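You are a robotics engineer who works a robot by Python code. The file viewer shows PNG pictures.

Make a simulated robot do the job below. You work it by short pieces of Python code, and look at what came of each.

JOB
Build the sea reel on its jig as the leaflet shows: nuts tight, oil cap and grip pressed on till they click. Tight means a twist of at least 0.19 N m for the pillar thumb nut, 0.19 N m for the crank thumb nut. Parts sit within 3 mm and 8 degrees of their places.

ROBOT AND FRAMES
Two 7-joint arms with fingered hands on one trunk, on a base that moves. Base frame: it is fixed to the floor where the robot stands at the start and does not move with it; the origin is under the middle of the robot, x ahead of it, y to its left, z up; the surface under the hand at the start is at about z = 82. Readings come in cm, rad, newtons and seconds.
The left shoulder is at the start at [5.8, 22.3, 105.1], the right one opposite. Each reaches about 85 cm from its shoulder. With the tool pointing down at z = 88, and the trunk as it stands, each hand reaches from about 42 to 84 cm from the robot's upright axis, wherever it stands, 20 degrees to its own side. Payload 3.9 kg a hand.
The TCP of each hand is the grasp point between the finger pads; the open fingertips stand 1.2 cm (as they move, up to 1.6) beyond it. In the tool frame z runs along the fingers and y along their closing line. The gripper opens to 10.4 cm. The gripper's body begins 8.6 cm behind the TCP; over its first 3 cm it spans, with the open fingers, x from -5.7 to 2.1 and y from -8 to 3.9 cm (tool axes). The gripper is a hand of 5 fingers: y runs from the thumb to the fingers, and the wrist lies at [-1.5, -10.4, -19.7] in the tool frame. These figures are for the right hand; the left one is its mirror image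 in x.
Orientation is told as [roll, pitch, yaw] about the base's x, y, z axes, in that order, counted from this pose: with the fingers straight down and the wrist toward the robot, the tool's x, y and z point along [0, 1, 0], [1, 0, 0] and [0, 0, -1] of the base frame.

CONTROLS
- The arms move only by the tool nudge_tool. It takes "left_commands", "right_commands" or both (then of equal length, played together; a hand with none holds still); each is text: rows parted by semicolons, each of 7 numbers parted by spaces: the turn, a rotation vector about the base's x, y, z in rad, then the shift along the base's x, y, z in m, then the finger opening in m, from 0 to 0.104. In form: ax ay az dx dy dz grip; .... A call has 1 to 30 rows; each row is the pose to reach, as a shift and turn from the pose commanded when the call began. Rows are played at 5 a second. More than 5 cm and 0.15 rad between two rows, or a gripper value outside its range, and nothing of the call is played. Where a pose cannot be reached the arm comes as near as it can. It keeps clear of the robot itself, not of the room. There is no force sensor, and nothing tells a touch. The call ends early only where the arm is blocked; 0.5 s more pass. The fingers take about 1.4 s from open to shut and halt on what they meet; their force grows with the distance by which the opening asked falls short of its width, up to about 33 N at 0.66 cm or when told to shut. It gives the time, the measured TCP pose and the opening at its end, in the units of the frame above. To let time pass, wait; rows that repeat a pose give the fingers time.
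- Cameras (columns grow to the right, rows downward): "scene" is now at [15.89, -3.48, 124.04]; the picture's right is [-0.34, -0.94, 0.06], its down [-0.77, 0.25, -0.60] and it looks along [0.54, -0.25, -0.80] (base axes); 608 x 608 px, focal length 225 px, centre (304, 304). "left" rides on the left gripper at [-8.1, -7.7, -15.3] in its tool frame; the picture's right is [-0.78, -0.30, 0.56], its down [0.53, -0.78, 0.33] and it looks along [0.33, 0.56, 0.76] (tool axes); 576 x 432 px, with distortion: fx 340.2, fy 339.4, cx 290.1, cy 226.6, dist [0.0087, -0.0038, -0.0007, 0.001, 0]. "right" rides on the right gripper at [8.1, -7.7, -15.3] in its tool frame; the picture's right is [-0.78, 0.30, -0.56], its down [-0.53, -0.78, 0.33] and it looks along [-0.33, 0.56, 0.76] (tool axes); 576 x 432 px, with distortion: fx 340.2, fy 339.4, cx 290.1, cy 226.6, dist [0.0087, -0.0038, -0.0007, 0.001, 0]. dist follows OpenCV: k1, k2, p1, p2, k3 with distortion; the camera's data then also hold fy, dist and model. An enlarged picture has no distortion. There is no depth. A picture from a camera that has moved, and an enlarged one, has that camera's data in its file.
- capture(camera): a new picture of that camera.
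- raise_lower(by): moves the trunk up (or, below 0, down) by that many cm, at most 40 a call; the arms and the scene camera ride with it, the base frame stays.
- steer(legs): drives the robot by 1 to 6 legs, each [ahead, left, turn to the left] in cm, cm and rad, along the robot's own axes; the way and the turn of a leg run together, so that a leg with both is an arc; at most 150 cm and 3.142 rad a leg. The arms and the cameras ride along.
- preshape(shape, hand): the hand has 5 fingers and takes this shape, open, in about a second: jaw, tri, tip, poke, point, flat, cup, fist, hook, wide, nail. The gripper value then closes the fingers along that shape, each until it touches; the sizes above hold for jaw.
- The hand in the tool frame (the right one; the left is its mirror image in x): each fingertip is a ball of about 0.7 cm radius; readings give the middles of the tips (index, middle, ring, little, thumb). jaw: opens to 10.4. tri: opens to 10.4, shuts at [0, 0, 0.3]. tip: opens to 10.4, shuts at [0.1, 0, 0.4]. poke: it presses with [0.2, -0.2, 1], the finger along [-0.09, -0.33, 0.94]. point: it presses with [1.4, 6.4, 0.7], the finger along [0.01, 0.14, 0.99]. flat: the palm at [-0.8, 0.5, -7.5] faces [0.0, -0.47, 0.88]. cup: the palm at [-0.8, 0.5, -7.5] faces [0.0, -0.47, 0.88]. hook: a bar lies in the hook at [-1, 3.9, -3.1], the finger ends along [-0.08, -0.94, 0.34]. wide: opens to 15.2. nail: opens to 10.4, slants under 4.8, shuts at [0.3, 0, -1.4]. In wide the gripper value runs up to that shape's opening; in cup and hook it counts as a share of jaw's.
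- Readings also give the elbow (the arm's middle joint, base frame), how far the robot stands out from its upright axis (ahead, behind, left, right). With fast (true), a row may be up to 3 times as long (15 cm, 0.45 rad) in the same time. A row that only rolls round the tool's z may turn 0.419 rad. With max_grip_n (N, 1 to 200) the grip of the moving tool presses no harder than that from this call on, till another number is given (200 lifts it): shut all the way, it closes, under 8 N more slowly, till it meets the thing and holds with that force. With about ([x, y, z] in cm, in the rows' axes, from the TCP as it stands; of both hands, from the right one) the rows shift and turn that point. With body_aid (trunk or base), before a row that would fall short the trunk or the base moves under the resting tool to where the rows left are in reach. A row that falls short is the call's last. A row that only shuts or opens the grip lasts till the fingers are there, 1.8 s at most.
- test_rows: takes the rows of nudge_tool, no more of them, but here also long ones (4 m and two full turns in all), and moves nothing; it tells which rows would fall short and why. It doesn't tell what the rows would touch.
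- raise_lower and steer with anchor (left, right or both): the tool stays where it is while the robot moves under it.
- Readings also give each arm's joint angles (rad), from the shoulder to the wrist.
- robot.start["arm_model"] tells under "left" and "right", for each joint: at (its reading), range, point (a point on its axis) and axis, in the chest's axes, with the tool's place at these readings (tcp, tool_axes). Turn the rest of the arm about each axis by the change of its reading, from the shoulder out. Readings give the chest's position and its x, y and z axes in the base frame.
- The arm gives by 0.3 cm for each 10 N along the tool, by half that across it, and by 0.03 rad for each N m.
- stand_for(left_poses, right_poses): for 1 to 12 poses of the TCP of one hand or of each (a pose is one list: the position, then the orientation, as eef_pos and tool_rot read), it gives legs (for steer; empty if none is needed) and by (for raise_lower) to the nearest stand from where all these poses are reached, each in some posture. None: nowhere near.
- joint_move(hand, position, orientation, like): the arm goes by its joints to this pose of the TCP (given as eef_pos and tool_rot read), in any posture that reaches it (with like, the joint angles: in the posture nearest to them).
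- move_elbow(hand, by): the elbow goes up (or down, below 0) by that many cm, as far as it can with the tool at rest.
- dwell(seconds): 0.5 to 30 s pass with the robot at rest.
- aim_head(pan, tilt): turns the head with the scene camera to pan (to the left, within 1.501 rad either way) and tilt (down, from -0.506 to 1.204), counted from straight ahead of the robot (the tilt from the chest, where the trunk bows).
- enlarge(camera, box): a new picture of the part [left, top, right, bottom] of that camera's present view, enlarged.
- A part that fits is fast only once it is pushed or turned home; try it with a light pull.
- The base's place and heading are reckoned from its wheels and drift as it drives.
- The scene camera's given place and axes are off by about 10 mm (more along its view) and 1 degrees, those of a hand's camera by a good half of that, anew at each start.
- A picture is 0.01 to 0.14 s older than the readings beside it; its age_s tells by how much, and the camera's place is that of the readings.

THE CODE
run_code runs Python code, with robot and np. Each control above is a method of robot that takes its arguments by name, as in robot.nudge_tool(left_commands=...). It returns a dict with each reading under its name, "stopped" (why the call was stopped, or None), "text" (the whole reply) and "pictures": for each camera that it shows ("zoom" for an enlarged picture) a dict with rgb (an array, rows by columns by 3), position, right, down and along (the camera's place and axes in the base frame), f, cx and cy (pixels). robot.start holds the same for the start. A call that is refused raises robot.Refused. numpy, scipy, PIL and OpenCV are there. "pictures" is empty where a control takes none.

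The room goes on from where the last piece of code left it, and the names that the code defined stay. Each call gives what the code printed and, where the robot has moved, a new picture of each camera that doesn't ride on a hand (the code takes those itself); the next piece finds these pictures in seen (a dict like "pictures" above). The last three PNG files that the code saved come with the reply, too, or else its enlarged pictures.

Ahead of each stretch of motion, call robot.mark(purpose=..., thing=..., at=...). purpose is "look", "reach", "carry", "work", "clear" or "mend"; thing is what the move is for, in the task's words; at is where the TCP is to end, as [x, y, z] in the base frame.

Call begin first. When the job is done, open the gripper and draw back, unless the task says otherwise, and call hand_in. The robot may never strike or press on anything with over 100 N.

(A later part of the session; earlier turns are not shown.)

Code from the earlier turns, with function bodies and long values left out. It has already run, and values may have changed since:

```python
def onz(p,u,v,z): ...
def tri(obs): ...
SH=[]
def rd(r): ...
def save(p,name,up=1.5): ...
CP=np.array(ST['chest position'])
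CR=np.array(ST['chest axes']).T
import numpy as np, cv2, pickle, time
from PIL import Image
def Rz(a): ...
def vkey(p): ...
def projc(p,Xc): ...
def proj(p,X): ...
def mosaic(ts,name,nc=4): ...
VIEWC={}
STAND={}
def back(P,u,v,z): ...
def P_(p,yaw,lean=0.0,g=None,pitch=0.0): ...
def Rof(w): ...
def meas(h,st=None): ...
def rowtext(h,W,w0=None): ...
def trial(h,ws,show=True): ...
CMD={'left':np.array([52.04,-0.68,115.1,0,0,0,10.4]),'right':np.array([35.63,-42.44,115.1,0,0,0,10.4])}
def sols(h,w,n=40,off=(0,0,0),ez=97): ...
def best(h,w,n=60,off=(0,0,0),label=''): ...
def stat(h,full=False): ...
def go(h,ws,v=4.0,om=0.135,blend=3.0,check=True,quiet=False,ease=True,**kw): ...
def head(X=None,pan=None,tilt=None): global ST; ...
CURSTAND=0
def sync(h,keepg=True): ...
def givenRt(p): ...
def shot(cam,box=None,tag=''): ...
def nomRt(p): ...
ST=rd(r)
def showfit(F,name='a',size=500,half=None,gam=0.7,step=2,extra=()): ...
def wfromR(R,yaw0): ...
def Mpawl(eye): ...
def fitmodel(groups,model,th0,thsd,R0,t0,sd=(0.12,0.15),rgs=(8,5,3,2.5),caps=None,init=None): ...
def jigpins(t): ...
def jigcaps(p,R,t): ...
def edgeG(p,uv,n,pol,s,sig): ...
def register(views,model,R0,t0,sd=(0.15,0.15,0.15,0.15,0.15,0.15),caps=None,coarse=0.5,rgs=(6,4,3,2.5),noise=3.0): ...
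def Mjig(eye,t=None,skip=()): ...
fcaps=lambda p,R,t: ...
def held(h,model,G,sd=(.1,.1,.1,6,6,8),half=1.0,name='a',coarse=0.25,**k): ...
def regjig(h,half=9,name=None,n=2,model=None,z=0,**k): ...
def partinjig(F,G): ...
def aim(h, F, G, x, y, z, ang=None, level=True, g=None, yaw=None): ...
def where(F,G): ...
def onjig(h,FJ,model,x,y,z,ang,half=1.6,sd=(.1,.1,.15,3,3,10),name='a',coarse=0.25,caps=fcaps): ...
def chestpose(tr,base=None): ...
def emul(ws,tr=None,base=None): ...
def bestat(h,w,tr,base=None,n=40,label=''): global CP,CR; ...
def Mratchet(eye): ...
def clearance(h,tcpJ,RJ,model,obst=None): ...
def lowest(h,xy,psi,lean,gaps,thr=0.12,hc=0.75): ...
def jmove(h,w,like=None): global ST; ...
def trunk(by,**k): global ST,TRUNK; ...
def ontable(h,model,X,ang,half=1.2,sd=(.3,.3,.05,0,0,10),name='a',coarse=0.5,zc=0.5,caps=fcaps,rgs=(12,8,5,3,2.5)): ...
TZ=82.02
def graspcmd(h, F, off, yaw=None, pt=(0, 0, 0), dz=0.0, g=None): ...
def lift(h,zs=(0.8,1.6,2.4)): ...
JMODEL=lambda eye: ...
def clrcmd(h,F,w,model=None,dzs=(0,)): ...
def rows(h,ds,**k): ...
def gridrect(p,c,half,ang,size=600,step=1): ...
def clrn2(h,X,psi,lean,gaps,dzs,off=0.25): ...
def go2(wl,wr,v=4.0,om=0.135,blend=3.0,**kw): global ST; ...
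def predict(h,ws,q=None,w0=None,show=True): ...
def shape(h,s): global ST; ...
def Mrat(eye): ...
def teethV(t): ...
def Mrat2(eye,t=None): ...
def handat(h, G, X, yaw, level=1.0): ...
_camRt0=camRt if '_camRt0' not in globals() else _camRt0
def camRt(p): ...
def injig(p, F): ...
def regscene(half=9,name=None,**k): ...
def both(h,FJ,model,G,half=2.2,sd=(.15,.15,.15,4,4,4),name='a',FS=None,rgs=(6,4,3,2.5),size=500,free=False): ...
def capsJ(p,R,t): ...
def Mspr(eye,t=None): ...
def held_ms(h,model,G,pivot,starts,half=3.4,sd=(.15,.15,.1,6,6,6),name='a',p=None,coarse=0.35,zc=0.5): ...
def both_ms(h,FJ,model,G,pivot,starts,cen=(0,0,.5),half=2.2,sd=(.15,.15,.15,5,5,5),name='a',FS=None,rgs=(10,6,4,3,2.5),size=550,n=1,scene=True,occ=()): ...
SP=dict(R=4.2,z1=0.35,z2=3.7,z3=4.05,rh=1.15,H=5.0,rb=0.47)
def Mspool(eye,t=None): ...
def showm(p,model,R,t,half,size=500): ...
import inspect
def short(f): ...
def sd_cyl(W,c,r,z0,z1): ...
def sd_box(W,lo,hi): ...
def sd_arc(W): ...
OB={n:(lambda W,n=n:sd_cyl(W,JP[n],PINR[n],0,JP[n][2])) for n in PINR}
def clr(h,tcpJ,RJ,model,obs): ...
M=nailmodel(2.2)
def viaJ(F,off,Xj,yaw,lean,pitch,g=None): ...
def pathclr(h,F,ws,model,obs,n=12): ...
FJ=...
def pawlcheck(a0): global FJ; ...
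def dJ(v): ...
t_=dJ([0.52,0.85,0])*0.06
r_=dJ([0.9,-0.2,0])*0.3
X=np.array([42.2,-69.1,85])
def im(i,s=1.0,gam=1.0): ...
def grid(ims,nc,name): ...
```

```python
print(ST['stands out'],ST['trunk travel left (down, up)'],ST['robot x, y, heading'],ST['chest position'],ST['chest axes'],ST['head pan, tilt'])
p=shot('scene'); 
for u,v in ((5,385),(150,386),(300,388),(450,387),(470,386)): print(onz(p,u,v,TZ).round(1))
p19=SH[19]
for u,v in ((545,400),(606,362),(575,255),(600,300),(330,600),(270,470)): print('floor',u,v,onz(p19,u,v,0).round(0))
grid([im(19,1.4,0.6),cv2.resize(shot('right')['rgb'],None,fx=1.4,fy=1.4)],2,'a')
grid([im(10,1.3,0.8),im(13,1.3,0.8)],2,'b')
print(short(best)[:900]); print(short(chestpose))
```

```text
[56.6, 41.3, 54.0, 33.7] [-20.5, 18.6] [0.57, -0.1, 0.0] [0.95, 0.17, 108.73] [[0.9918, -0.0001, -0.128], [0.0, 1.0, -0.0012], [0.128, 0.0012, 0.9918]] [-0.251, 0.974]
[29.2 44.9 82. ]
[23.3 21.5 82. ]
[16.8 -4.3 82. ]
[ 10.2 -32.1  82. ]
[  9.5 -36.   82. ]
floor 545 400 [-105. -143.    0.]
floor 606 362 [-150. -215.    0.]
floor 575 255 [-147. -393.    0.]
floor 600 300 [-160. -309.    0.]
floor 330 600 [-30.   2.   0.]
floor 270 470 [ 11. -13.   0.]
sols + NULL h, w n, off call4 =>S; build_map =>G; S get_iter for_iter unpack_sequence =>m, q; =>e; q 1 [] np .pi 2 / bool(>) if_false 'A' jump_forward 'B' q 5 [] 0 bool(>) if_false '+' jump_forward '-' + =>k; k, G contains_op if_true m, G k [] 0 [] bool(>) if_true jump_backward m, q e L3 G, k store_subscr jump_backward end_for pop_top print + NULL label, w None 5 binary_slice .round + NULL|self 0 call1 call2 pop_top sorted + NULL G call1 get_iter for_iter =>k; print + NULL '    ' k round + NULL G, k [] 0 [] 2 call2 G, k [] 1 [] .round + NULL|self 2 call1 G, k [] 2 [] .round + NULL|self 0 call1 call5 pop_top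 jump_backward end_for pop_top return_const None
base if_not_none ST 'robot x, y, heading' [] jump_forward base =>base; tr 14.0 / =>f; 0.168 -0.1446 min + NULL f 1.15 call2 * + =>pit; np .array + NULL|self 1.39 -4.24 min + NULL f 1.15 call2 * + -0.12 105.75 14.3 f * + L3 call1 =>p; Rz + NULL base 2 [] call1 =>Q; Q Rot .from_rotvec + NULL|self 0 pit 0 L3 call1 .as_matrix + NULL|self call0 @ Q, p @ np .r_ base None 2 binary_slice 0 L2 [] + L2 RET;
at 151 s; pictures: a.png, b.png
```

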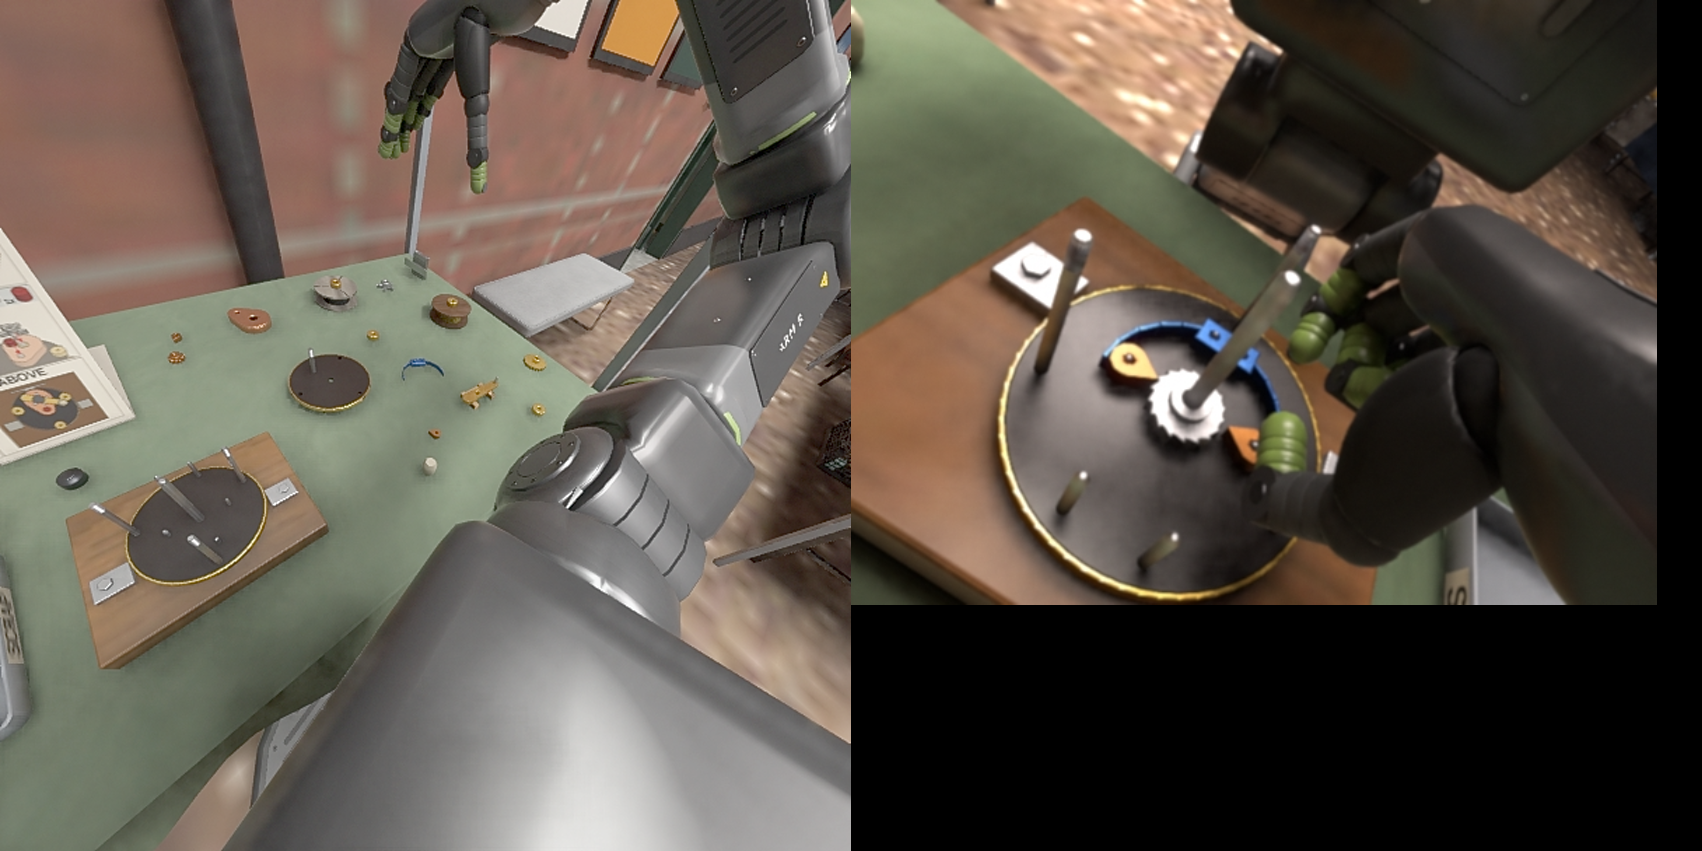

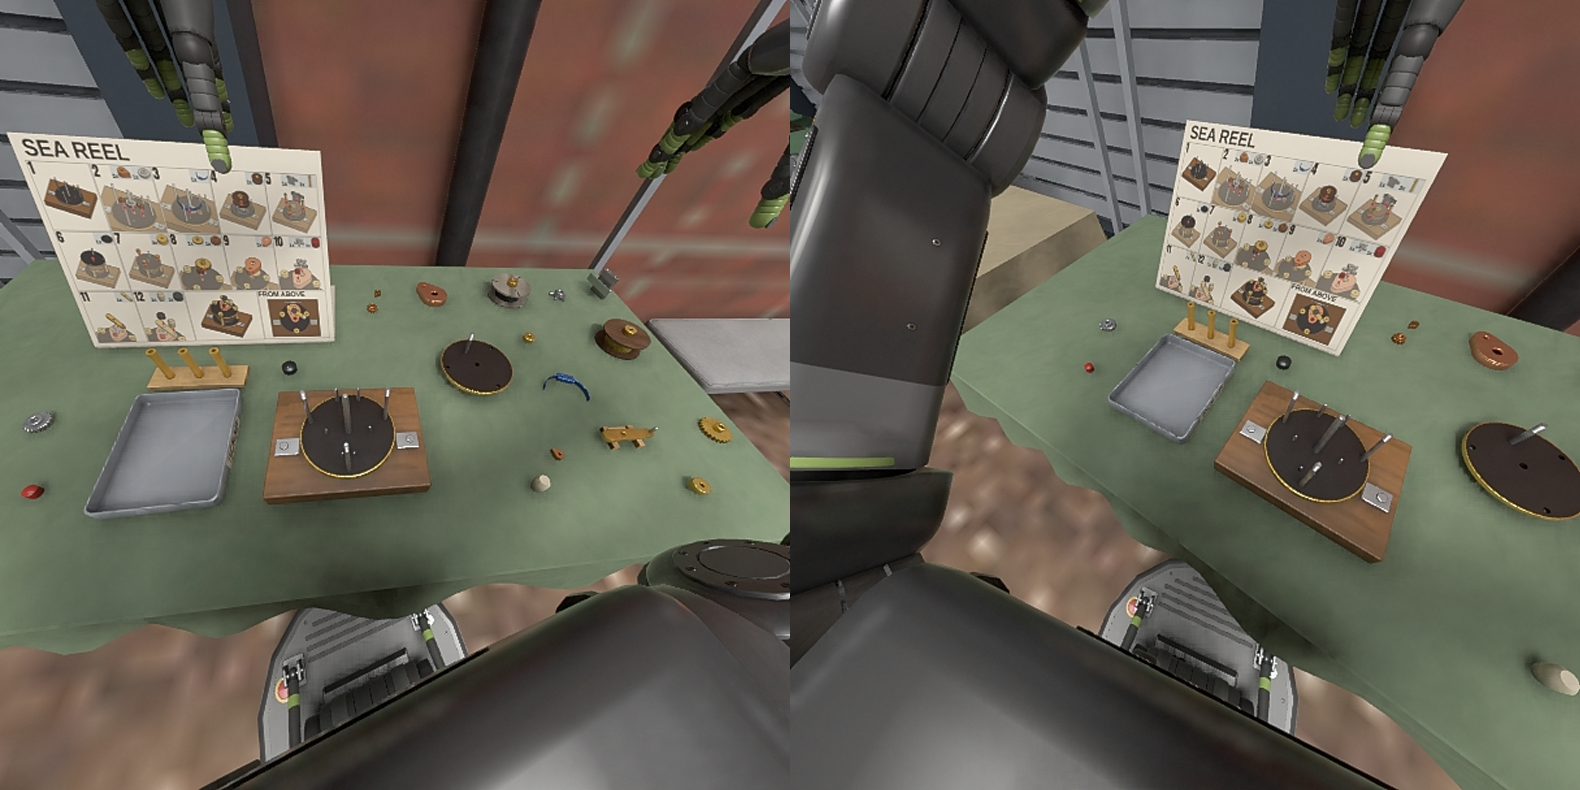

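```python
print(short(sols)[:1200])
def reach(h,w,tr,base,n=14):
    global CR,CP
    CR,CP=chestpose(tr,base)
    G={}
    for m,q,e in sols(h,w,n,0) if False else sols(h,w,n):
        k=('A' if q[1]>np.pi/2 else 'B')+('+' if q[5]>0 else '-')
        if k not in G or m>G[k][0]: G[k]=(m,q,e)
    return G
import time
t0=time.time()
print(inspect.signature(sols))
B1=[-3.8,-17.6,0]
def scan(h,X,tr,base,yaws,lean=0,pitch=0):
    s=''
    for y in yaws:
        G=reach(h,P_(X,y,lean,None,pitch),tr,base,n=10)
        s+=' | %d:'%y+','.join('%s%.2f'%(k,v[0]) for k,v in sorted(G.items()))
    return s
print('jig',scan('right',[36.4,-6.9,92],3,B1,range(-30,211,30)),time.time()-t0)
```

```text
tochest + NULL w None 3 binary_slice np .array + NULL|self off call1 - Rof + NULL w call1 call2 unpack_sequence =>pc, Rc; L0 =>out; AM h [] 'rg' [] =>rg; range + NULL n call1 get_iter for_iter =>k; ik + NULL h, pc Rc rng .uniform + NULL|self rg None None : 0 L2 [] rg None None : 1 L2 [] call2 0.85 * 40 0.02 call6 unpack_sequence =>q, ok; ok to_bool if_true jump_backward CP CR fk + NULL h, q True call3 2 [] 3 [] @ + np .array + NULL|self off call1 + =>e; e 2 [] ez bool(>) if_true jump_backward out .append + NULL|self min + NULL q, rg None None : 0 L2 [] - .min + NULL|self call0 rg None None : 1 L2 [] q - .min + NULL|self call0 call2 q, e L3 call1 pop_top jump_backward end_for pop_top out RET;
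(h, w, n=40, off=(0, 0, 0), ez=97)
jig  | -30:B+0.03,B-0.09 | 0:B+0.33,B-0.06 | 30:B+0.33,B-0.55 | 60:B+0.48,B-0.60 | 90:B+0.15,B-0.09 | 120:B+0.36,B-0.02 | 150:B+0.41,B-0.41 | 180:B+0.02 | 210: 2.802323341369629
at 151 s; pictures: none, as the robot has not moved
```

```python
for B in ([-3.8,-17.6,0],[-5.0,-22.5,0]):
  print('BASE',B)
  for nm,h,X,ys in (('foot','right',[59,-79,87.5],range(-90,151,30)),('star','right',[60.5,-67,82],range(-60,121,30)),('pinion','right',[67,-20,82],range(-60,151,30)),('cover','right',[68,-35,83],range(-60,151,30)),
                  ('nut2','right',[12.8,-55.5,82.7],range(-60,211,30)),('grip','right',[21.3,-31.2,84],range(-60,211,30)),('jigtop','right',[36.4,-6.9,97],range(-30,211,30)),
                  ('pil','left',[56,14,88],range(-120,61,30)),('jigL','left',[36.4,-6.9,92],range(-210,31,30)),('cap','left',[43.5,34,83],range(-120,61,30))):
    print(nm,scan(h,X,3,B,ys))
```

```text
BASE [-3.8, -17.6, 0]
foot  | -90: | -60:B+0.20,B-0.68 | -30:A+0.02,A-0.08,B+0.21,B-0.72 | 0:B+0.24,B-0.26 | 30: | 60: | 90: | 120: | 150:
star  | -60:A-0.02,B-0.54 | -30:A+0.02,A-0.02,B+0.05,B-1.00 | 0:A+0.02,B+0.37,B-0.94 | 30:B-0.47 | 60: | 90: | 120:
pinion  | -60: | -30:B+0.02,B-0.26 | 0:B+0.33,B-0.48 | 30:B-0.04 | 60: | 90: | 120: | 150:
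cover  | -60:B+0.10,B-0.36 | -30:B+0.34,B-0.39 | 0:B+0.02,B-0.03 | 30:B+0.10,B-0.78 | 60: | 90: | 120: | 150:
nut2  | -60: | -30: | 0: | 30: | 60:A+0.14,A-0.14,B+0.03,B-0.13 | 90:A+0.24,A-0.11,B+0.24,B-0.04 | 120:A-0.27,B+0.14,B-0.02 | 150:A+0.24,B+0.11 | 180:A+0.14,A-0.14,B+0.02 | 210:
grip  | -60: | -30: | 0: | 30: | 60: | 90: | 120: | 150:A+0.02,B-0.28 | 180:A+0.02,B+0.32 | 210:B+0.16,B-0.02
jigtop  | -30:B+0.14 | 0:B-0.06 | 30:B+0.57,B-0.57 | 60:B+0.13,B-0.45 | 90:B-0.67 | 120:B+0.58,B-0.43 | 150:B-0.02 | 180:B+0.03 | 210:
pil  | -120: | -90:B+0.56,B-0.47 | -60:A-0.02,B+0.73,B-0.48 | -30:A+0.09,A-0.26,B+0.18,B-0.74 | 0:A-0.02,B-0.87 | 30:A+0.02,A-0.02,B+0.02,B-0.44 | 60:A-0.07,B+0.35
jigL  | -210:B+0.02 | -180:B+0.02,B-0.04 | -150:B-0.02 | -120:A+0.03,A-0.02,B+0.47 | -90:A-0.24,B+0.44,B-0.52 | -60:A-0.02 | -30:A-0.17,B+0.17,B-0.17 | 0:A+0.02,A-0.02,B+0.15,B-0.10 | 30:
cap  | -120:B+0.04,B-0.11 | -90:A+0.06,B+0.07,B-0.18 | -60:A+0.28,B+0.25,B-0.66 | -30:A+0.02,A-0.12,B+0.20,B-0.87 | 0:A+0.29,A-0.03,B+0.03,B-0.83 | 30:A-0.70,B+0.67,B-0.70 | 60:B+0.62,B-0.60
BASE [-5.0, -22.5, 0]
foot  | -90:B+0.27,B-0.28 | -60:A-0.09,B+0.03,B-0.62 | -30:A+0.02,A-0.16,B+0.40,B-0.87 | 0:A-0.03,B+0.30,B-0.63 | 30: | 60: | 90: | 120: | 150:
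star  | -60:B+0.04,B-0.56 | -30:A-0.02,B-0.87 | 0:A-0.02,B-0.51 | 30:B+0.66,B-0.66 | 60: | 90: | 120:
pinion  | -60: | -30: | 0:B+0.17,B-0.03 | 30:B-0.31 | 60: | 90: | 120: | 150:
cover  | -60: | -30:B-0.50 | 0:B+0.56,B-0.03 | 30:B+0.13,B-0.65 | 60: | 90: | 120: | 150:
nut2  | -60: | -30: | 0: | 30: | 60: | 90:A+0.11,A-0.11,B+0.11,B-0.02 | 120:A+0.17,A-0.17 | 150:A+0.08,B+0.05 | 180:A+0.10,A-0.02,B+0.10,B-0.07 | 210:
grip  | -60:B+0.13 | -30: | 0: | 30: | 60: | 90:A-0.02,B+0.02 | 120:A+0.02,B+0.21 | 150:A+0.02,A-0.02,B+0.02 | 180:B+0.46 | 210:B-0.21
jigtop  | -30:B+0.02,B-0.10 | 0:B+0.11,B-0.12 | 30:B-0.43 | 60:B-0.49 | 90:B+0.03,B-0.03 | 120:B-0.29 | 150:B+0.18,B-0.22 | 180: | 210:
pil  | -120: | -90:B+0.16,B-0.14 | -60:A+0.02,B+0.44,B-0.59 | -30:A-0.02,B+0.26,B-0.69 | 0:A+0.14,A-0.12,B-0.77 | 30:A-0.03,B+0.71,B-0.70 | 60:A+0.02,B+0.44,B-0.51
jigL  | -210:B+0.02,B-0.02 | -180:B+0.19 | -150:A+0.02,B+0.02,B-0.04 | -120:A+0.02,B+0.47,B-0.40 | -90:A+0.20,B+0.51,B-0.57 | -60:A+0.07,A-0.22,B-0.36 | -30:A-0.20 | 0:A+0.14,A-0.02 | 30:A+0.02,A-0.02,B+0.09,B-0.21
cap  | -120: | -90: | -60:A+0.06,A-0.02,B+0.32,B-0.58 | -30:A-0.20,B+0.26,B-0.80 | 0:A+0.46,A-0.65,B+0.49,B-0.87 | 30:A-0.50,B+0.35,B-0.88 | 60:A+0.34,B+0.45,B-0.36
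at 151 s; pictures: none, as the robot has not moved
```

```python
for f in (camRt,shot,rowtext,stat,head,shape,go,trial,predict,Rof,wfromR): print('##',f.__name__,short(f)[:1100])
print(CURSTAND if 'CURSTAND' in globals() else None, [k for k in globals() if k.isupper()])
```

```text
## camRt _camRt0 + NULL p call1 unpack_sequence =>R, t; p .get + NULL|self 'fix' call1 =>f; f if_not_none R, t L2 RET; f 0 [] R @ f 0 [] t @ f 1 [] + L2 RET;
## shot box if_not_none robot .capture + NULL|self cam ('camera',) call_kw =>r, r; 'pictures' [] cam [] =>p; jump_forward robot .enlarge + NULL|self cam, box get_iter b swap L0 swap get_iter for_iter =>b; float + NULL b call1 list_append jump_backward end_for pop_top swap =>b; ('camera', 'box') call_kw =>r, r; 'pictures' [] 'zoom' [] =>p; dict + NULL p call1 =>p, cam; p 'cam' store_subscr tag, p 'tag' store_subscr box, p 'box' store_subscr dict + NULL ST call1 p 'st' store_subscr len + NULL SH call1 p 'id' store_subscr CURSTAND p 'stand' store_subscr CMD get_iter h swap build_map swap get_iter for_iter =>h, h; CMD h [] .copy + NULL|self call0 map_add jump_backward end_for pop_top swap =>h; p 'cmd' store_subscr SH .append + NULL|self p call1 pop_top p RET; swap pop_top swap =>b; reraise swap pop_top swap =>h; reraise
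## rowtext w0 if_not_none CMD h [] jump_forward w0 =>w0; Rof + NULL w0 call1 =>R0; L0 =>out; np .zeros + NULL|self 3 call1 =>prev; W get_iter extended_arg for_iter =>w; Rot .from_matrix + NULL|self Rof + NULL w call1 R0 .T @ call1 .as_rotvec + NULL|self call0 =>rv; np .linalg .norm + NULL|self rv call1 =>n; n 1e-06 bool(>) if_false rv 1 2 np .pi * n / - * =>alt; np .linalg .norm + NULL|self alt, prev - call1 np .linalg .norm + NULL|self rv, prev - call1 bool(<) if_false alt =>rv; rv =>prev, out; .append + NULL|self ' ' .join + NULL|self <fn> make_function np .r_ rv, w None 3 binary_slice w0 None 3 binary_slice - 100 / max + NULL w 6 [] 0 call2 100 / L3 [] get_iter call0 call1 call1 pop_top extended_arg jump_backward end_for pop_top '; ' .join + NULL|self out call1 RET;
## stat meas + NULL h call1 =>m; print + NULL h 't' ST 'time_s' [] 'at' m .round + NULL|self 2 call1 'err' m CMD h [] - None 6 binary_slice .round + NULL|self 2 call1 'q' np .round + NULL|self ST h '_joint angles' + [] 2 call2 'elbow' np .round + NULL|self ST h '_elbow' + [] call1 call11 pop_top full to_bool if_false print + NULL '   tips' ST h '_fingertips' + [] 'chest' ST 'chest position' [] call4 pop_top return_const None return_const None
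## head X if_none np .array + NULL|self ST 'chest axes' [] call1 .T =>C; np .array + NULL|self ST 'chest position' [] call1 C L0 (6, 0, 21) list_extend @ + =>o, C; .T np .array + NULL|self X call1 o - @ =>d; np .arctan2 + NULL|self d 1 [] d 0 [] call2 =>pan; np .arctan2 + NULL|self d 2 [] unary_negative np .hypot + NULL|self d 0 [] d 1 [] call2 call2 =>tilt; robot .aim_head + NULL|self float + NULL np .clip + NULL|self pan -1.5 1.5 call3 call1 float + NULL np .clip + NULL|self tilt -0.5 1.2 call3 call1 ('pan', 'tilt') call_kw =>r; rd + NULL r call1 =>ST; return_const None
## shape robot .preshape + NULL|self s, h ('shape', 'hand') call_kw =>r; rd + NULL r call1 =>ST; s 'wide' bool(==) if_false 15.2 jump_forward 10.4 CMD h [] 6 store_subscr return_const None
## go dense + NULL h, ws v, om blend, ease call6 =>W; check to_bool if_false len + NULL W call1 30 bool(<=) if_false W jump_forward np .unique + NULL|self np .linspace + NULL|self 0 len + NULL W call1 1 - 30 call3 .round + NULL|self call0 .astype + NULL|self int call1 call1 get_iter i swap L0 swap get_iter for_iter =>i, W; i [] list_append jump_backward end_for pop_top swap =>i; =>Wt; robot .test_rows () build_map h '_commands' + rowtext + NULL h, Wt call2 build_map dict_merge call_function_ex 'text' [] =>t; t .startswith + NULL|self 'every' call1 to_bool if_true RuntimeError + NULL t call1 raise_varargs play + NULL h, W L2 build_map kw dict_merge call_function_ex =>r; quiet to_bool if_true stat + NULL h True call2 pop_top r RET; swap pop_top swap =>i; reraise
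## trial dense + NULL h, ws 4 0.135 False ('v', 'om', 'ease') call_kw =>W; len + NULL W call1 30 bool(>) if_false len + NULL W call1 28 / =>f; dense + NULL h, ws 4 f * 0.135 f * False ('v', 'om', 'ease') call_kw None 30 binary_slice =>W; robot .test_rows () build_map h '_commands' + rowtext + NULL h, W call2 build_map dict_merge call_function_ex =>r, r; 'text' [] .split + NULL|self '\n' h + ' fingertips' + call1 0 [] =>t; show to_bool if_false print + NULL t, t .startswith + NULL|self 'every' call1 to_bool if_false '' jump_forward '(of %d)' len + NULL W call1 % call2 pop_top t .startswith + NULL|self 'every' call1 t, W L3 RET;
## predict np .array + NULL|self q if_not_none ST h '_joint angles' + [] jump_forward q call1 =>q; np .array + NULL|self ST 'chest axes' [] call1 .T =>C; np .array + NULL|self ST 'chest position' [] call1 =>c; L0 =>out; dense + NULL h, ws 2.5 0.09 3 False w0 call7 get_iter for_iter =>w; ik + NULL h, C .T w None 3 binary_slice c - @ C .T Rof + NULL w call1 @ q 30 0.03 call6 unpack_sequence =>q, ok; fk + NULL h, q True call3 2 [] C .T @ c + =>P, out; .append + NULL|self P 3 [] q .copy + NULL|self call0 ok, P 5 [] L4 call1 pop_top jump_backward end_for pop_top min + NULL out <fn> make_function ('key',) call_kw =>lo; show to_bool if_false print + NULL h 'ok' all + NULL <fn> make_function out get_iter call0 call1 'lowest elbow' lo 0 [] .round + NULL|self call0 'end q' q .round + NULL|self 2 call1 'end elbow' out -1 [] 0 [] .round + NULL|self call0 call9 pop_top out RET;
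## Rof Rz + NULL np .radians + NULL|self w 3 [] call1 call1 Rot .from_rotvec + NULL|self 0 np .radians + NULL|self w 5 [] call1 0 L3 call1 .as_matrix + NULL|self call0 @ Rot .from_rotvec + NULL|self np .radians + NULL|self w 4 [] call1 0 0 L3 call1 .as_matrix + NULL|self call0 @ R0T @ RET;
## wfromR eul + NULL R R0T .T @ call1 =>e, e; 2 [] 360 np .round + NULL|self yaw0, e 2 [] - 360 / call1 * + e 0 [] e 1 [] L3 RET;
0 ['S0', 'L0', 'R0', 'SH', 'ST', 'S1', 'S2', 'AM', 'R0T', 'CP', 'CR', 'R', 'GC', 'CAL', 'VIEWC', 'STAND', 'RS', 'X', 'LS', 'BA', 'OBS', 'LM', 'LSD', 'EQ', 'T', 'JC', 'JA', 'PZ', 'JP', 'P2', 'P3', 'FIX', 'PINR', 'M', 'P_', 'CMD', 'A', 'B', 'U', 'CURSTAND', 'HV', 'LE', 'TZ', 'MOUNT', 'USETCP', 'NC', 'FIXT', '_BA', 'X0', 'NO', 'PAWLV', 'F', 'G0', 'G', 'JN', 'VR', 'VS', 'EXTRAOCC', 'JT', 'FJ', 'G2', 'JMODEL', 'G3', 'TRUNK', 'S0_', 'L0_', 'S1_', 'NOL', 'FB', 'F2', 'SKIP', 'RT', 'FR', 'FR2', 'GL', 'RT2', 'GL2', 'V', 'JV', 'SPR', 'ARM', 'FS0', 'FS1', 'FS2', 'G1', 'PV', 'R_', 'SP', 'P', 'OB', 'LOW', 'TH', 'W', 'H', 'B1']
at 151 s; pictures: none, as the robot has not moved
```

```python
th0={'R':4.4,'z1':0.35,'z2':2.9,'z3':3.2,'rh':1.15,'H':4.3,'rb':0.47}
th,Fs=fitmodel([[SH[21]],[SH[4]],[SH[265]]],Mspool,th0,{k:0.4 for k in th0},np.eye(3),np.array([42.2,-69.1,TZ]),sd=(1.0,1.0,0.05,0.3,0.3,0.01),rgs=(14,8,5,3,2.5))
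print(th); ts=[]
for F in Fs: print(F['t'].round(2),F['q']); ts+=showfit(F,None,500)
mosaic(ts,'a',3)
```

```text
{'R': np.float64(4.714), 'z1': np.float64(0.35), 'z2': np.float64(3.343), 'z3': np.float64(3.342), 'rh': np.float64(1.214), 'H': np.float64(4.379), 'rb': np.float64(0.423)}
[ 42.17 -68.91  82.02] (0.24, 310, 310)
t [ 42.17 -68.91  82.02] rpy [0. 0. 0.] q (0.24, 310, 310) sd [0.05 0.09 0.05 0.23 0.24 0.01]
[ 42.16 -68.93  82.02] (0.23, 256, 256)
t [ 42.16 -68.93  82.02] rpy [0. 0. 0.] q (0.23, 256, 256) sd [0.04 0.09 0.05 0.21 0.22 0.01]
[ 42.13 -69.18  82.02] (0.86, 62, 310)
t [ 42.13 -69.18  82.02] rpy [-0.1 -0.   0. ] q (0.86, 62, 310) sd [0.07 0.1  0.05 0.25 0.28 0.01]
at 151 s; pictures: a.png
```

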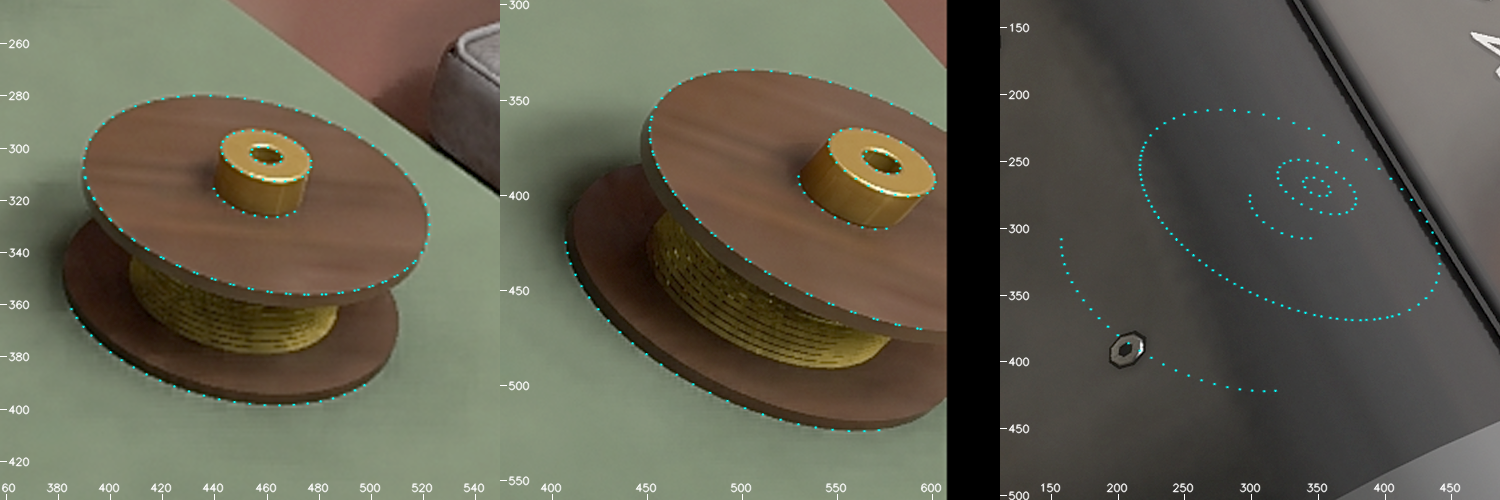

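```python
SP.update(R=4.7,z2=3.0,z3=3.34,rh=1.21,H=4.38,rb=0.46)
c=CMD['right'].copy()
SHIFT=np.array([-4.8,-19.4,0])
w1=c.copy(); w1[2]+=7.0
w2=P_([41,-20,100],130,0,None,0)
w3=P_(np.array([41.2,-68.9,94])-SHIFT,10,0,None,0)
print(pathclr('right',FJ,[w1,w2],M,OB,n=20))
trial('right',[w1,w2,w3]); o=predict('right',[w1,w2,w3])
for x in o[::4]: print(x[0].round(),x[1].round(2),x[3].round())
```

```text
[(0.84, 'stL:11', np.float64(0.0)), (2.84, 'spin:3', np.float64(0.05))]
every row is in reach 
right ok True lowest elbow [ 37. -27. 108.] end q [ 1.9   1.59 -1.6   1.72  1.62 -1.09 -0.05] end elbow [  6. -55. 109.]
[ 37. -27. 108.] [ 1.7   0.23 -1.59  1.39  2.37 -1.95 -1.71] [ 51.  -0. 108.]
[ 35. -34. 112.] [ 1.8   0.43 -1.53  1.49  2.45 -1.9  -1.58] [ 52.  -9. 115.]
[ 31. -42. 112.] [ 1.85  0.71 -1.5   1.6   2.42 -1.77 -1.47] [ 51. -20. 118.]
[ 25. -47. 113.] [ 1.89  0.94 -1.5   1.66  2.36 -1.67 -1.34] [ 49. -29. 119.]
[ 21. -50. 112.] [ 1.9   1.12 -1.52  1.69  2.3  -1.56 -1.19] [ 46. -36. 118.]
[ 16. -53. 111.] [ 1.91  1.27 -1.54  1.71  2.22 -1.44 -1.01] [ 44. -42. 117.]
[ 12. -54. 110.] [ 1.91  1.4  -1.56  1.73  2.11 -1.33 -0.81] [ 41. -46. 116.]
[  9. -54. 109.] [ 1.92  1.5  -1.58  1.74  1.96 -1.22 -0.57] [ 38. -49. 115.]
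[  7. -55. 109.] [ 1.91  1.57 -1.59  1.73  1.78 -1.13 -0.29] [ 37. -52. 114.]
at 151 s; pictures: scene
```

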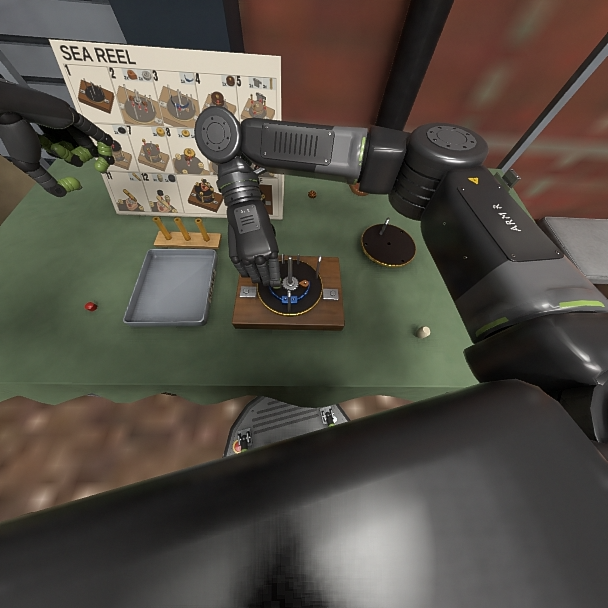

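```python
w3=P_(np.array([41.2,-68.9,94.5])-SHIFT,20,0,None,0)
robot.mark(purpose='reach',thing='spool',at=[41.2,-68.9,94.5])
go('right',[w1,w2,w3],blend=2.5)
shape('right','tri'); print(ST['right_fingertips'],ST['right_finger_gap'])
def steer(legs,**k):
    global ST
    b0=np.array(ST['robot x, y, heading']); m0={h:meas(h) for h in CMD}
    r=robot.steer(legs=legs,**k); ST=rd(r)
    if r['stopped']: print('STOPPED',r['stopped'])
    b1=np.array(ST['robot x, y, heading'])
    for h in CMD:
        if k.get('anchor') in (h,'both'): continue
        d=b1[2]-b0[2]
        CMD[h][:3]=Rz(d)@(CMD[h][:3]-[b0[0],b0[1],0])+[b1[0],b1[1],0]; CMD[h][3]+=np.degrees(d)
    print('base',b0,b1); stat('left'); stat('right'); print(r['text'][:400])
steer([[float(SHIFT[0]),float(SHIFT[1]),0.0]],anchor='left')
save(shot('right'),'a',1.6)
```

```text
right t 156.6 at [ 45.92 -49.39  94.69  20.17  -0.11  -0.06   2.23] err [-0.08  0.11  0.19  0.17 -0.11 -0.06] q [ 1.78  1.56 -1.48  1.66  1.76 -1.13 -0.28] elbow [  7. -55. 109.]
   tips [[0.16, 1.81, -1.41], [-0.9, -0.42, -4.73], [-2.52, -0.65, -5.45], [-3.62, -0.74, -6.19], [0.2, -1.93, -1.53]] chest [0.64, -0.09, 109.14]
[[0.81, 5.73, 0.27], [-0.91, 5.03, 0.48], [-2.52, -0.65, -5.45], [-3.62, -0.74, -6.19], [0.15, -5.92, 0.2]] 9.86
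STOPPED stopped in leg 1: the robot was blocked (the scanner: something stands in an arm's way); the commanded pose is now the measured one
base [ 0.57 -0.1   0.  ] [ -3.48  -14.36   -0.001]
left t 164.2 at [ 50.1   19.97 101.95 -40.11  -0.17  -0.17   3.14] err [ 0.1  -0.03 -0.05 -0.11 -0.17 -0.17] q [ 1.35  0.99 -0.61  1.53  1.51 -1.6  -0.27] elbow [ 20.  35. 104.]
right t 164.2 at [ 42.47 -63.59  94.63  20.05  -0.23  -0.06  10.27] err [ 0.57  0.22  0.13  0.11 -0.23 -0.06] q [ 1.78  1.56 -1.48  1.66  1.76 -1.13 -0.28] elbow [  3. -69. 109.]
time_s: 164.2
left_eef_pos: [50.1, 19.97, 101.95]
left_tool_rot: [-0.003, -0.003, -0.7]
left_finger_gap: 3.14
left_shape: nail
left_fingertips: [[-0.24, 2.19, -1.4], [0.92, -0.41, -4.71], [2.55, -0.67, -5.58], [3.59, -0.75, -6.18], [-0.22, -2.27, -1.46]]
left_joint angles: [1.353, 0.988, -0.607, 1.531, 1.51, -1.6, -0.267]
left_elbow: [19.57, 35.0, 104.0]
right_eef_pos: [42.47, -63.59, 94.63]
right
at 164 s; pictures: scene, a.png
```

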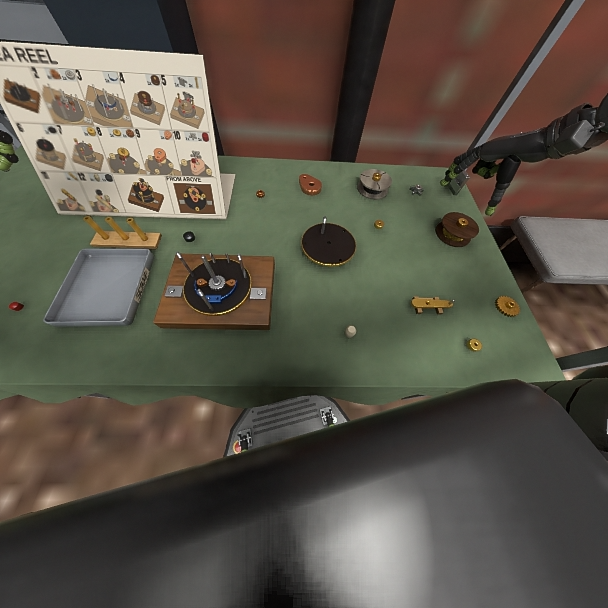

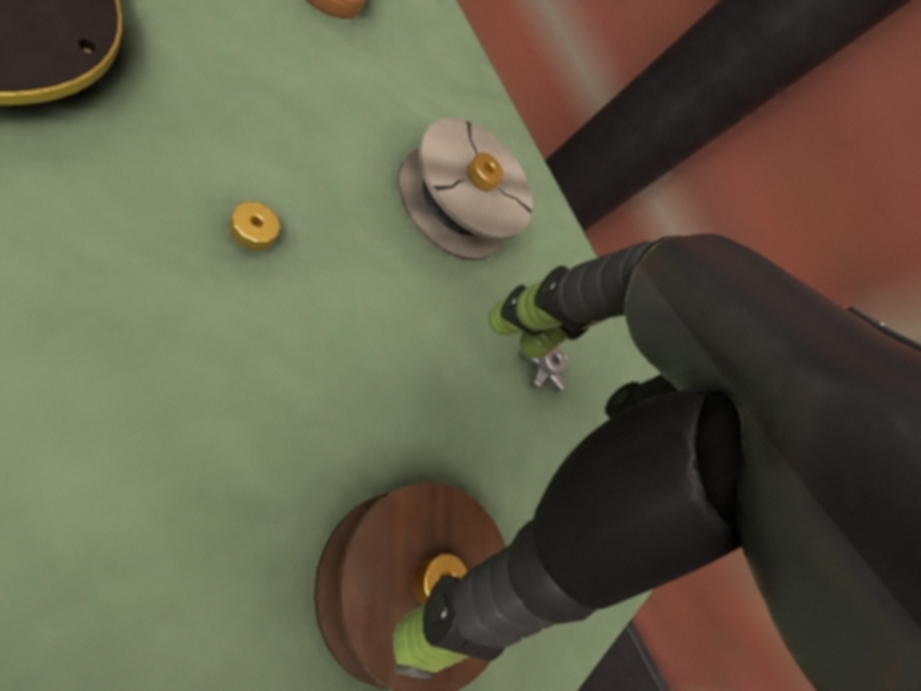

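```python
sync('right'); sync('left'); CMD['right'][6]=10.4
p=shot('scene'); z=shot('scene',[488,300,608,420])
grid([cv2.resize(z['rgb'],None,fx=1.3,fy=1.3),cv2.resize((255*(SH[19]['rgb'][300:480,428:608]/255.)**0.6).astype(np.uint8),(790,790),interpolation=cv2.INTER_CUBIC)],2,'a')
def ray(p,u,v):
    a=onz(p,u,v,50); b=camRt(p)[1]; return b,(a-b)/np.linalg.norm(a-b)
for pp,uv in ((p,(560,365)),(p,(606,356)),(SH[19],(513,400)),(SH[19],(606,370))):
    b,d=ray(pp,*uv); print(b.round(1),np.degrees(np.arctan2(d[1],d[0])).round(1),np.degrees(np.arcsin(d[2])).round(1),onz(pp,*uv,0).round(0))
for uv in ((470,145),(575,2),(562,383),(458,168)):
    b,d=ray(p,*uv); print(uv,np.degrees(np.arctan2(d[1],d[0])).round(1),np.degrees(np.arcsin(d[2])).round(1),onz(p,*uv,TZ).round(0))
print(ST['stands out'])
```

```text
Traceback (most recent call last):
  File "code9", line 14, in onz
    o,d=ray(p,u,v); return o+d*(z-o[2])/d[2]
        ~~~^^^^^^^
  File "code135", line 5, in ray
    a=onz(p,u,v,50); b=camRt(p)[1]; return b,(a-b)/np.linalg.norm(a-b)
  File "code9", line 14, in onz
    o,d=ray(p,u,v); return o+d*(z-o[2])/d[2]
        ~~~^^^^^^^
  File "code135", line 5, in ray
    a=onz(p,u,v,50); b=camRt(p)[1]; return b,(a-b)/np.linalg.norm(a-b)
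RecursionError: maximum recursion depth exceeded
at 164 s; pictures: a.png
```

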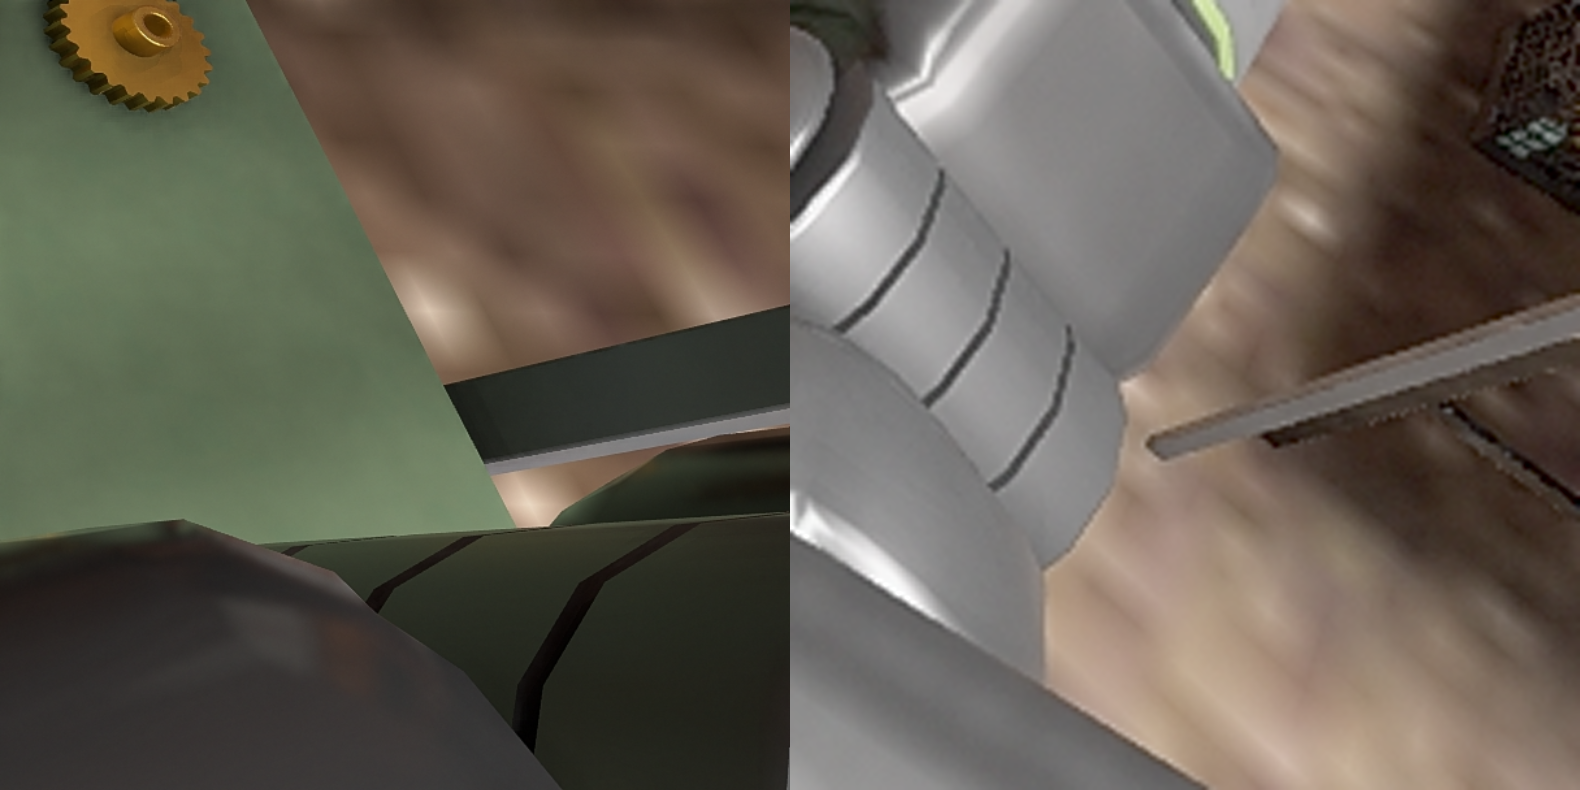

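```python
print(short(proj)); print(short(_camRt0)); print(short(tri))
users=[k for k,f in list(globals().items()) if callable(f) and hasattr(f,'__code__') and 'ray' in f.__code__.co_names]; print(users)
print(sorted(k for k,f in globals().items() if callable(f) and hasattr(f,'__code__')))
```

```text
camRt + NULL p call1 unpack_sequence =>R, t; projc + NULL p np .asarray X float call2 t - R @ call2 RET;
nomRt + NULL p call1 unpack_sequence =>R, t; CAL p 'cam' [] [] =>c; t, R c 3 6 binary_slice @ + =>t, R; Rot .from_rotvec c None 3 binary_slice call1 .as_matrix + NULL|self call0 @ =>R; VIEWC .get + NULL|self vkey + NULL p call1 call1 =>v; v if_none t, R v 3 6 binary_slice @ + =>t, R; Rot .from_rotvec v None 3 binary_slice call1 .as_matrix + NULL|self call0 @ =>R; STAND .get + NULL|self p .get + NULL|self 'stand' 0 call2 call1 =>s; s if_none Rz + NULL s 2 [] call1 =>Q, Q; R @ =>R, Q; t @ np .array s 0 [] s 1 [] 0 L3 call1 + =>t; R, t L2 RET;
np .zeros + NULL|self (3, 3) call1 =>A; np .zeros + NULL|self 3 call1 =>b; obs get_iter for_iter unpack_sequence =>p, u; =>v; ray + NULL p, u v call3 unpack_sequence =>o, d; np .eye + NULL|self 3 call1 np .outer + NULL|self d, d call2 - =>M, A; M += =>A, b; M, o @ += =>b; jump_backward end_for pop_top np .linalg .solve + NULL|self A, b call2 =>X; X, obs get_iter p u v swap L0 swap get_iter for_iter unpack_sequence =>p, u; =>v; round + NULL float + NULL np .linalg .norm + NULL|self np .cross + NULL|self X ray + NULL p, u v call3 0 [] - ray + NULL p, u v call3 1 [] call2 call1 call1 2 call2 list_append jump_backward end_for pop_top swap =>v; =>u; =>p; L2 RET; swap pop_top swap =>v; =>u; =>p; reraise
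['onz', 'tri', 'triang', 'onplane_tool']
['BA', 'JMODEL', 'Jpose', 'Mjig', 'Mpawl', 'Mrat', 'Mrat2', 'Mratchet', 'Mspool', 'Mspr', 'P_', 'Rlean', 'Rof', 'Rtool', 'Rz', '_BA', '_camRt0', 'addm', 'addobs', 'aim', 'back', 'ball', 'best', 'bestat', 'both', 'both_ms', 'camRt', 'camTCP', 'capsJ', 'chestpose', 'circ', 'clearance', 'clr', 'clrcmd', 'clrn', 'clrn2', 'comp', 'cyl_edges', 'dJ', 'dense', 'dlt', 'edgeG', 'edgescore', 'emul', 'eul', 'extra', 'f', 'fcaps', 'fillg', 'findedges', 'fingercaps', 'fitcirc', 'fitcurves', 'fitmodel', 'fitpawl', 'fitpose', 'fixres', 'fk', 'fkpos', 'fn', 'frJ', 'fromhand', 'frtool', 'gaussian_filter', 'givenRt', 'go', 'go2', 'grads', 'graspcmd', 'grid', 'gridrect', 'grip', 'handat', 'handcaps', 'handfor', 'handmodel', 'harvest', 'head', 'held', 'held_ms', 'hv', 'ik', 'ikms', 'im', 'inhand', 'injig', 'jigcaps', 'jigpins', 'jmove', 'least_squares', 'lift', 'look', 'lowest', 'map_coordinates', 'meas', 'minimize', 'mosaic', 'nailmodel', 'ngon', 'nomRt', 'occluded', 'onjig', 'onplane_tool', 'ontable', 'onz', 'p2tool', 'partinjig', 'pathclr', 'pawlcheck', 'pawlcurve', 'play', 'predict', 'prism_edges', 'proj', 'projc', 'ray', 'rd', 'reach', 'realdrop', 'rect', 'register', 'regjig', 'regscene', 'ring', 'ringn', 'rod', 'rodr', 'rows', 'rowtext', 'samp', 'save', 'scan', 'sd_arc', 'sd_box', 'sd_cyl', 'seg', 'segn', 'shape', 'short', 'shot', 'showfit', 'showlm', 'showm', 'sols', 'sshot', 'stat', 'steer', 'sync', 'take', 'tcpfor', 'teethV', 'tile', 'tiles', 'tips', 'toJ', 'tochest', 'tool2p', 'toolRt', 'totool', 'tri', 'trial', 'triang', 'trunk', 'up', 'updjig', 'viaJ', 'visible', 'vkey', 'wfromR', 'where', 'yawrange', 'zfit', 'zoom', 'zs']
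at 164 s; pictures: none, as the robot has not moved
```

```python
print(short(projc)[:900]); print(short(nomRt)); print(short(vkey)); print(short(givenRt)); print(short(back)[:400]); print(list(VIEWC.keys())[:5],STAND)
def ray(p,u,v):
    R,t=camRt(p)
    x=np.array([(u-p['cx'])/p['f'],(v-p['cy'])/p.get('fy',p['f'])])
    for _ in range(8):
        uv=np.asarray(projc(p,np.array([[x[0],x[1],1.0]]))).reshape(-1)[:2]
        x=x+(np.array([u,v])-uv)/p['f']
    d=R@np.array([x[0],x[1],1.0]); return t,d/np.linalg.norm(d)
p=[q for q in SH if q['cam']=='scene' and q['box'] is None][-1]
X=np.array([40.,-30,82]); 
for q in (p,SH[-3],SH[12]):
    uv=proj(q,X[None])[0]; print(q['cam'],onz(q,*uv,82))
for pp,uv in ((p,(560,364)),(p,(606,353)),(SH[19],(513,401)),(SH[19],(606,373))):
    b,d=ray(pp,*uv); print(b.round(1),np.degrees(np.arctan2(d[1],d[0])).round(1),np.degrees(np.arcsin(d[2])).round(1),onz(pp,*uv,0).round(0))
for uv in ((470,145),(575,2),(562,383),(458,168)):
    b,d=ray(p,*uv); print(uv,np.degrees(np.arctan2(d[1],d[0])).round(1),np.degrees(np.arcsin(d[2])).round(1),onz(p,*uv,TZ).round(0))
print(ST['stands out'])
for i in (10,12,47,52,63):
    print(i,SH[i]['cam'],np.round(SH[i]['position']),np.round(SH[i]['along'],2))
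```

```text
Xc (Ellipsis, 0) [] Xc (Ellipsis, 2) [] / =>x, Xc; (Ellipsis, 1) [] Xc (Ellipsis, 2) [] / =>y; p .get + NULL|self 'dist' call1 if_none p 'dist' [] unpack_sequence =>k1, k2; =>p1, p2; =>k3, x; x * y, y * + =>r2; 1 k1, r2 * + k2, r2 * r2 * + =>g; x, g * 2 p1 * x * y * + p2, r2 2 x * x * + * + y, g * p1, r2 2 y * y * + * + 2 p2 * x * y * + =>y, x; np .stack p 'f' [] x * p 'cx' [] + p .get + NULL|self 'fy' p 'f' [] call2 y * p 'cy' [] + L2 -1 call2 RET;
givenRt + NULL p call1 unpack_sequence =>R, t; p 'cam' [] 'scene' bool(==) if_false R, t L2 RET; vkey + NULL p call1 tuple + NULL p 'st' [] p 'cam' [] '_eef_pos' + [] call1 L2 =>k; k NC contains_op if_false p 'cam' [] =>h; Rtool + NULL p 'st' [] h '_tool_rot' + [] call1 =>Rt, Rt; MOUNT h [] 0 [] @ =>R2; np .array + NULL|self p 'st' [] h '_eef_pos' + [] call1 Rt MOUNT h [] 1 [] @ + =>t2; Rot .from_rotvec + NULL|self 0.5 Rot .from_matrix + NULL|self R2, R .T @ call1 .as_rotvec + NULL|self call0 * call1 .as_matrix + NULL|self call0 R @ t, t2 + 2 / L2 NC k store_subscr NC k [] RET;
p 'cam' [] L1 tuple + NULL np .round p 'position' [] 2 call2 call1 + tuple + NULL np .round p 'along' [] 4 call2 call1 + RET;
np .array + NULL|self p 'right' [] p 'down' [] p 'along' [] L3 float call2 .T =>R; np .linalg .svd + NULL|self R call1 unpack_sequence =>U_, _; =>V, U_; V @ np .array + NULL|self p 'position' [] float call2 L2 RET;
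np .c_ P None None : 0 L2 [] P None None : 1 L2 [] P None None : 2 L2 [] z * P None None : 3 L2 [] + L3 [] =>H; np .linalg .solve + NULL|self H, u v 1 L3 call2 =>x, x; None 2 binary_slice x 2 [] / RET;
[('left', np.float64(44.43), np.float64(-8.77), np.float64(130.35), np.float64(0.5549), np.float64(0.3355), np.float64(-0.7613)), ('right', np.float64(27.98), np.float64(-34.51), np.float64(130.34), np.float64(0.5542), np.float64(-0.3326), np.float64(-0.7631)), ('scene', np.float64(12.53), np.float64(-7.66), np.float64(124.37), np.float64(0.2809), np.float64(-0.5657), np.float64(-0.7753)), ('scene', np.float64(15.74), np.float64(2.91), np.float64(123.85), np.float64(0.5258), np.float64(0.2423), np.float64(-0.8154)), ('scene', np.float64(15.89), np.float64(-3.48), np.float64(124.04), np.float64(0.5438), np.float64(-0.2482), np.float64(-0.8017))] {}
scene [ 40. -30.  82.]
right [ 40. -30.  82.]
right [ 40. -30.  82.]
[  8.5 -16.  125.9] -93.5 -38.1 [  -1. -176.   -0.]
[  8.5 -16.  125.9] -93.3 -32.9 [  -3. -210.    0.]
[ 12.3  -7.2 123.7] -129.2 -38.5 [ -86. -128.    0.]
[ 12.3  -7.2 123.7] -129.4 -26.1 [-148. -202.    0.]
(470, 145) -49.2 -21.5 [  81. -100.   82.]
(575, 2) -50.4 -5.8 [ 284. -349.   82.]
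(562, 383) -97.1 -39.2 [  2. -69.  82.]
(458, 168) -49.7 -25.1 [ 69. -88.  82.]
[59.3, 41.2, 56.4, 60.7]
10 scene [ 16.  -3. 124.] [ 0.54 -0.25 -0.8 ]
12 right [ 28. -34. 130.] [ 0.55 -0.33 -0.76]
47 right [ 28. -35. 130.] [ 0.55 -0.33 -0.76]
52 right [ 18. -40. 121.] [ 0.71  0.13 -0.69]
63 right [ 21. -53. 100.] [-0.04  0.83 -0.56]
at 164 s; pictures: none, as the robot has not moved
```

```python
z=[q for q in SH if q['cam']=='scene' and q['box'] is not None][-1]
def az(p,u,v):
    d=ray(p,u,v)[1]; return np.degrees(np.arctan2(d[1],d[0]))
print('near',[round(az(z,u/1.3,v/1.3),2) for u,v in ((445,385),(786,306),(485,463),(786,407),(490,473),(786,425))])
z2=shot('scene',[455,20,575,140]); save(z2,'a',1.3)
print('far21',[round(az(SH[21],u/1.3,v/1.3),2) for u,v in ((403,5),(388,188),(426,5),(408,188),(461,5),(437,170))],camRt(SH[21])[1])
print('far now',az(p,470,145),az(p,575,2))
print('far 10',az(SH[10],592/1.3,268/1.3),camRt(SH[10])[1])
```

```text
near [np.float64(-92.28), np.float64(-92.29), np.float64(-94.71), np.float64(-94.7), np.float64(-95.02), np.float64(-95.13)]
far21 [np.float64(-53.91), np.float64(-54.04), np.float64(-54.73), np.float64(-54.82), np.float64(-55.99), np.float64(-55.88)] [ 12.267  -7.17  123.739]
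far now -49.23289969595929 -50.43198936069197
far 10 -57.11504220760324 [ 15.347  -3.156 123.402]
at 164 s; pictures: a.png
```

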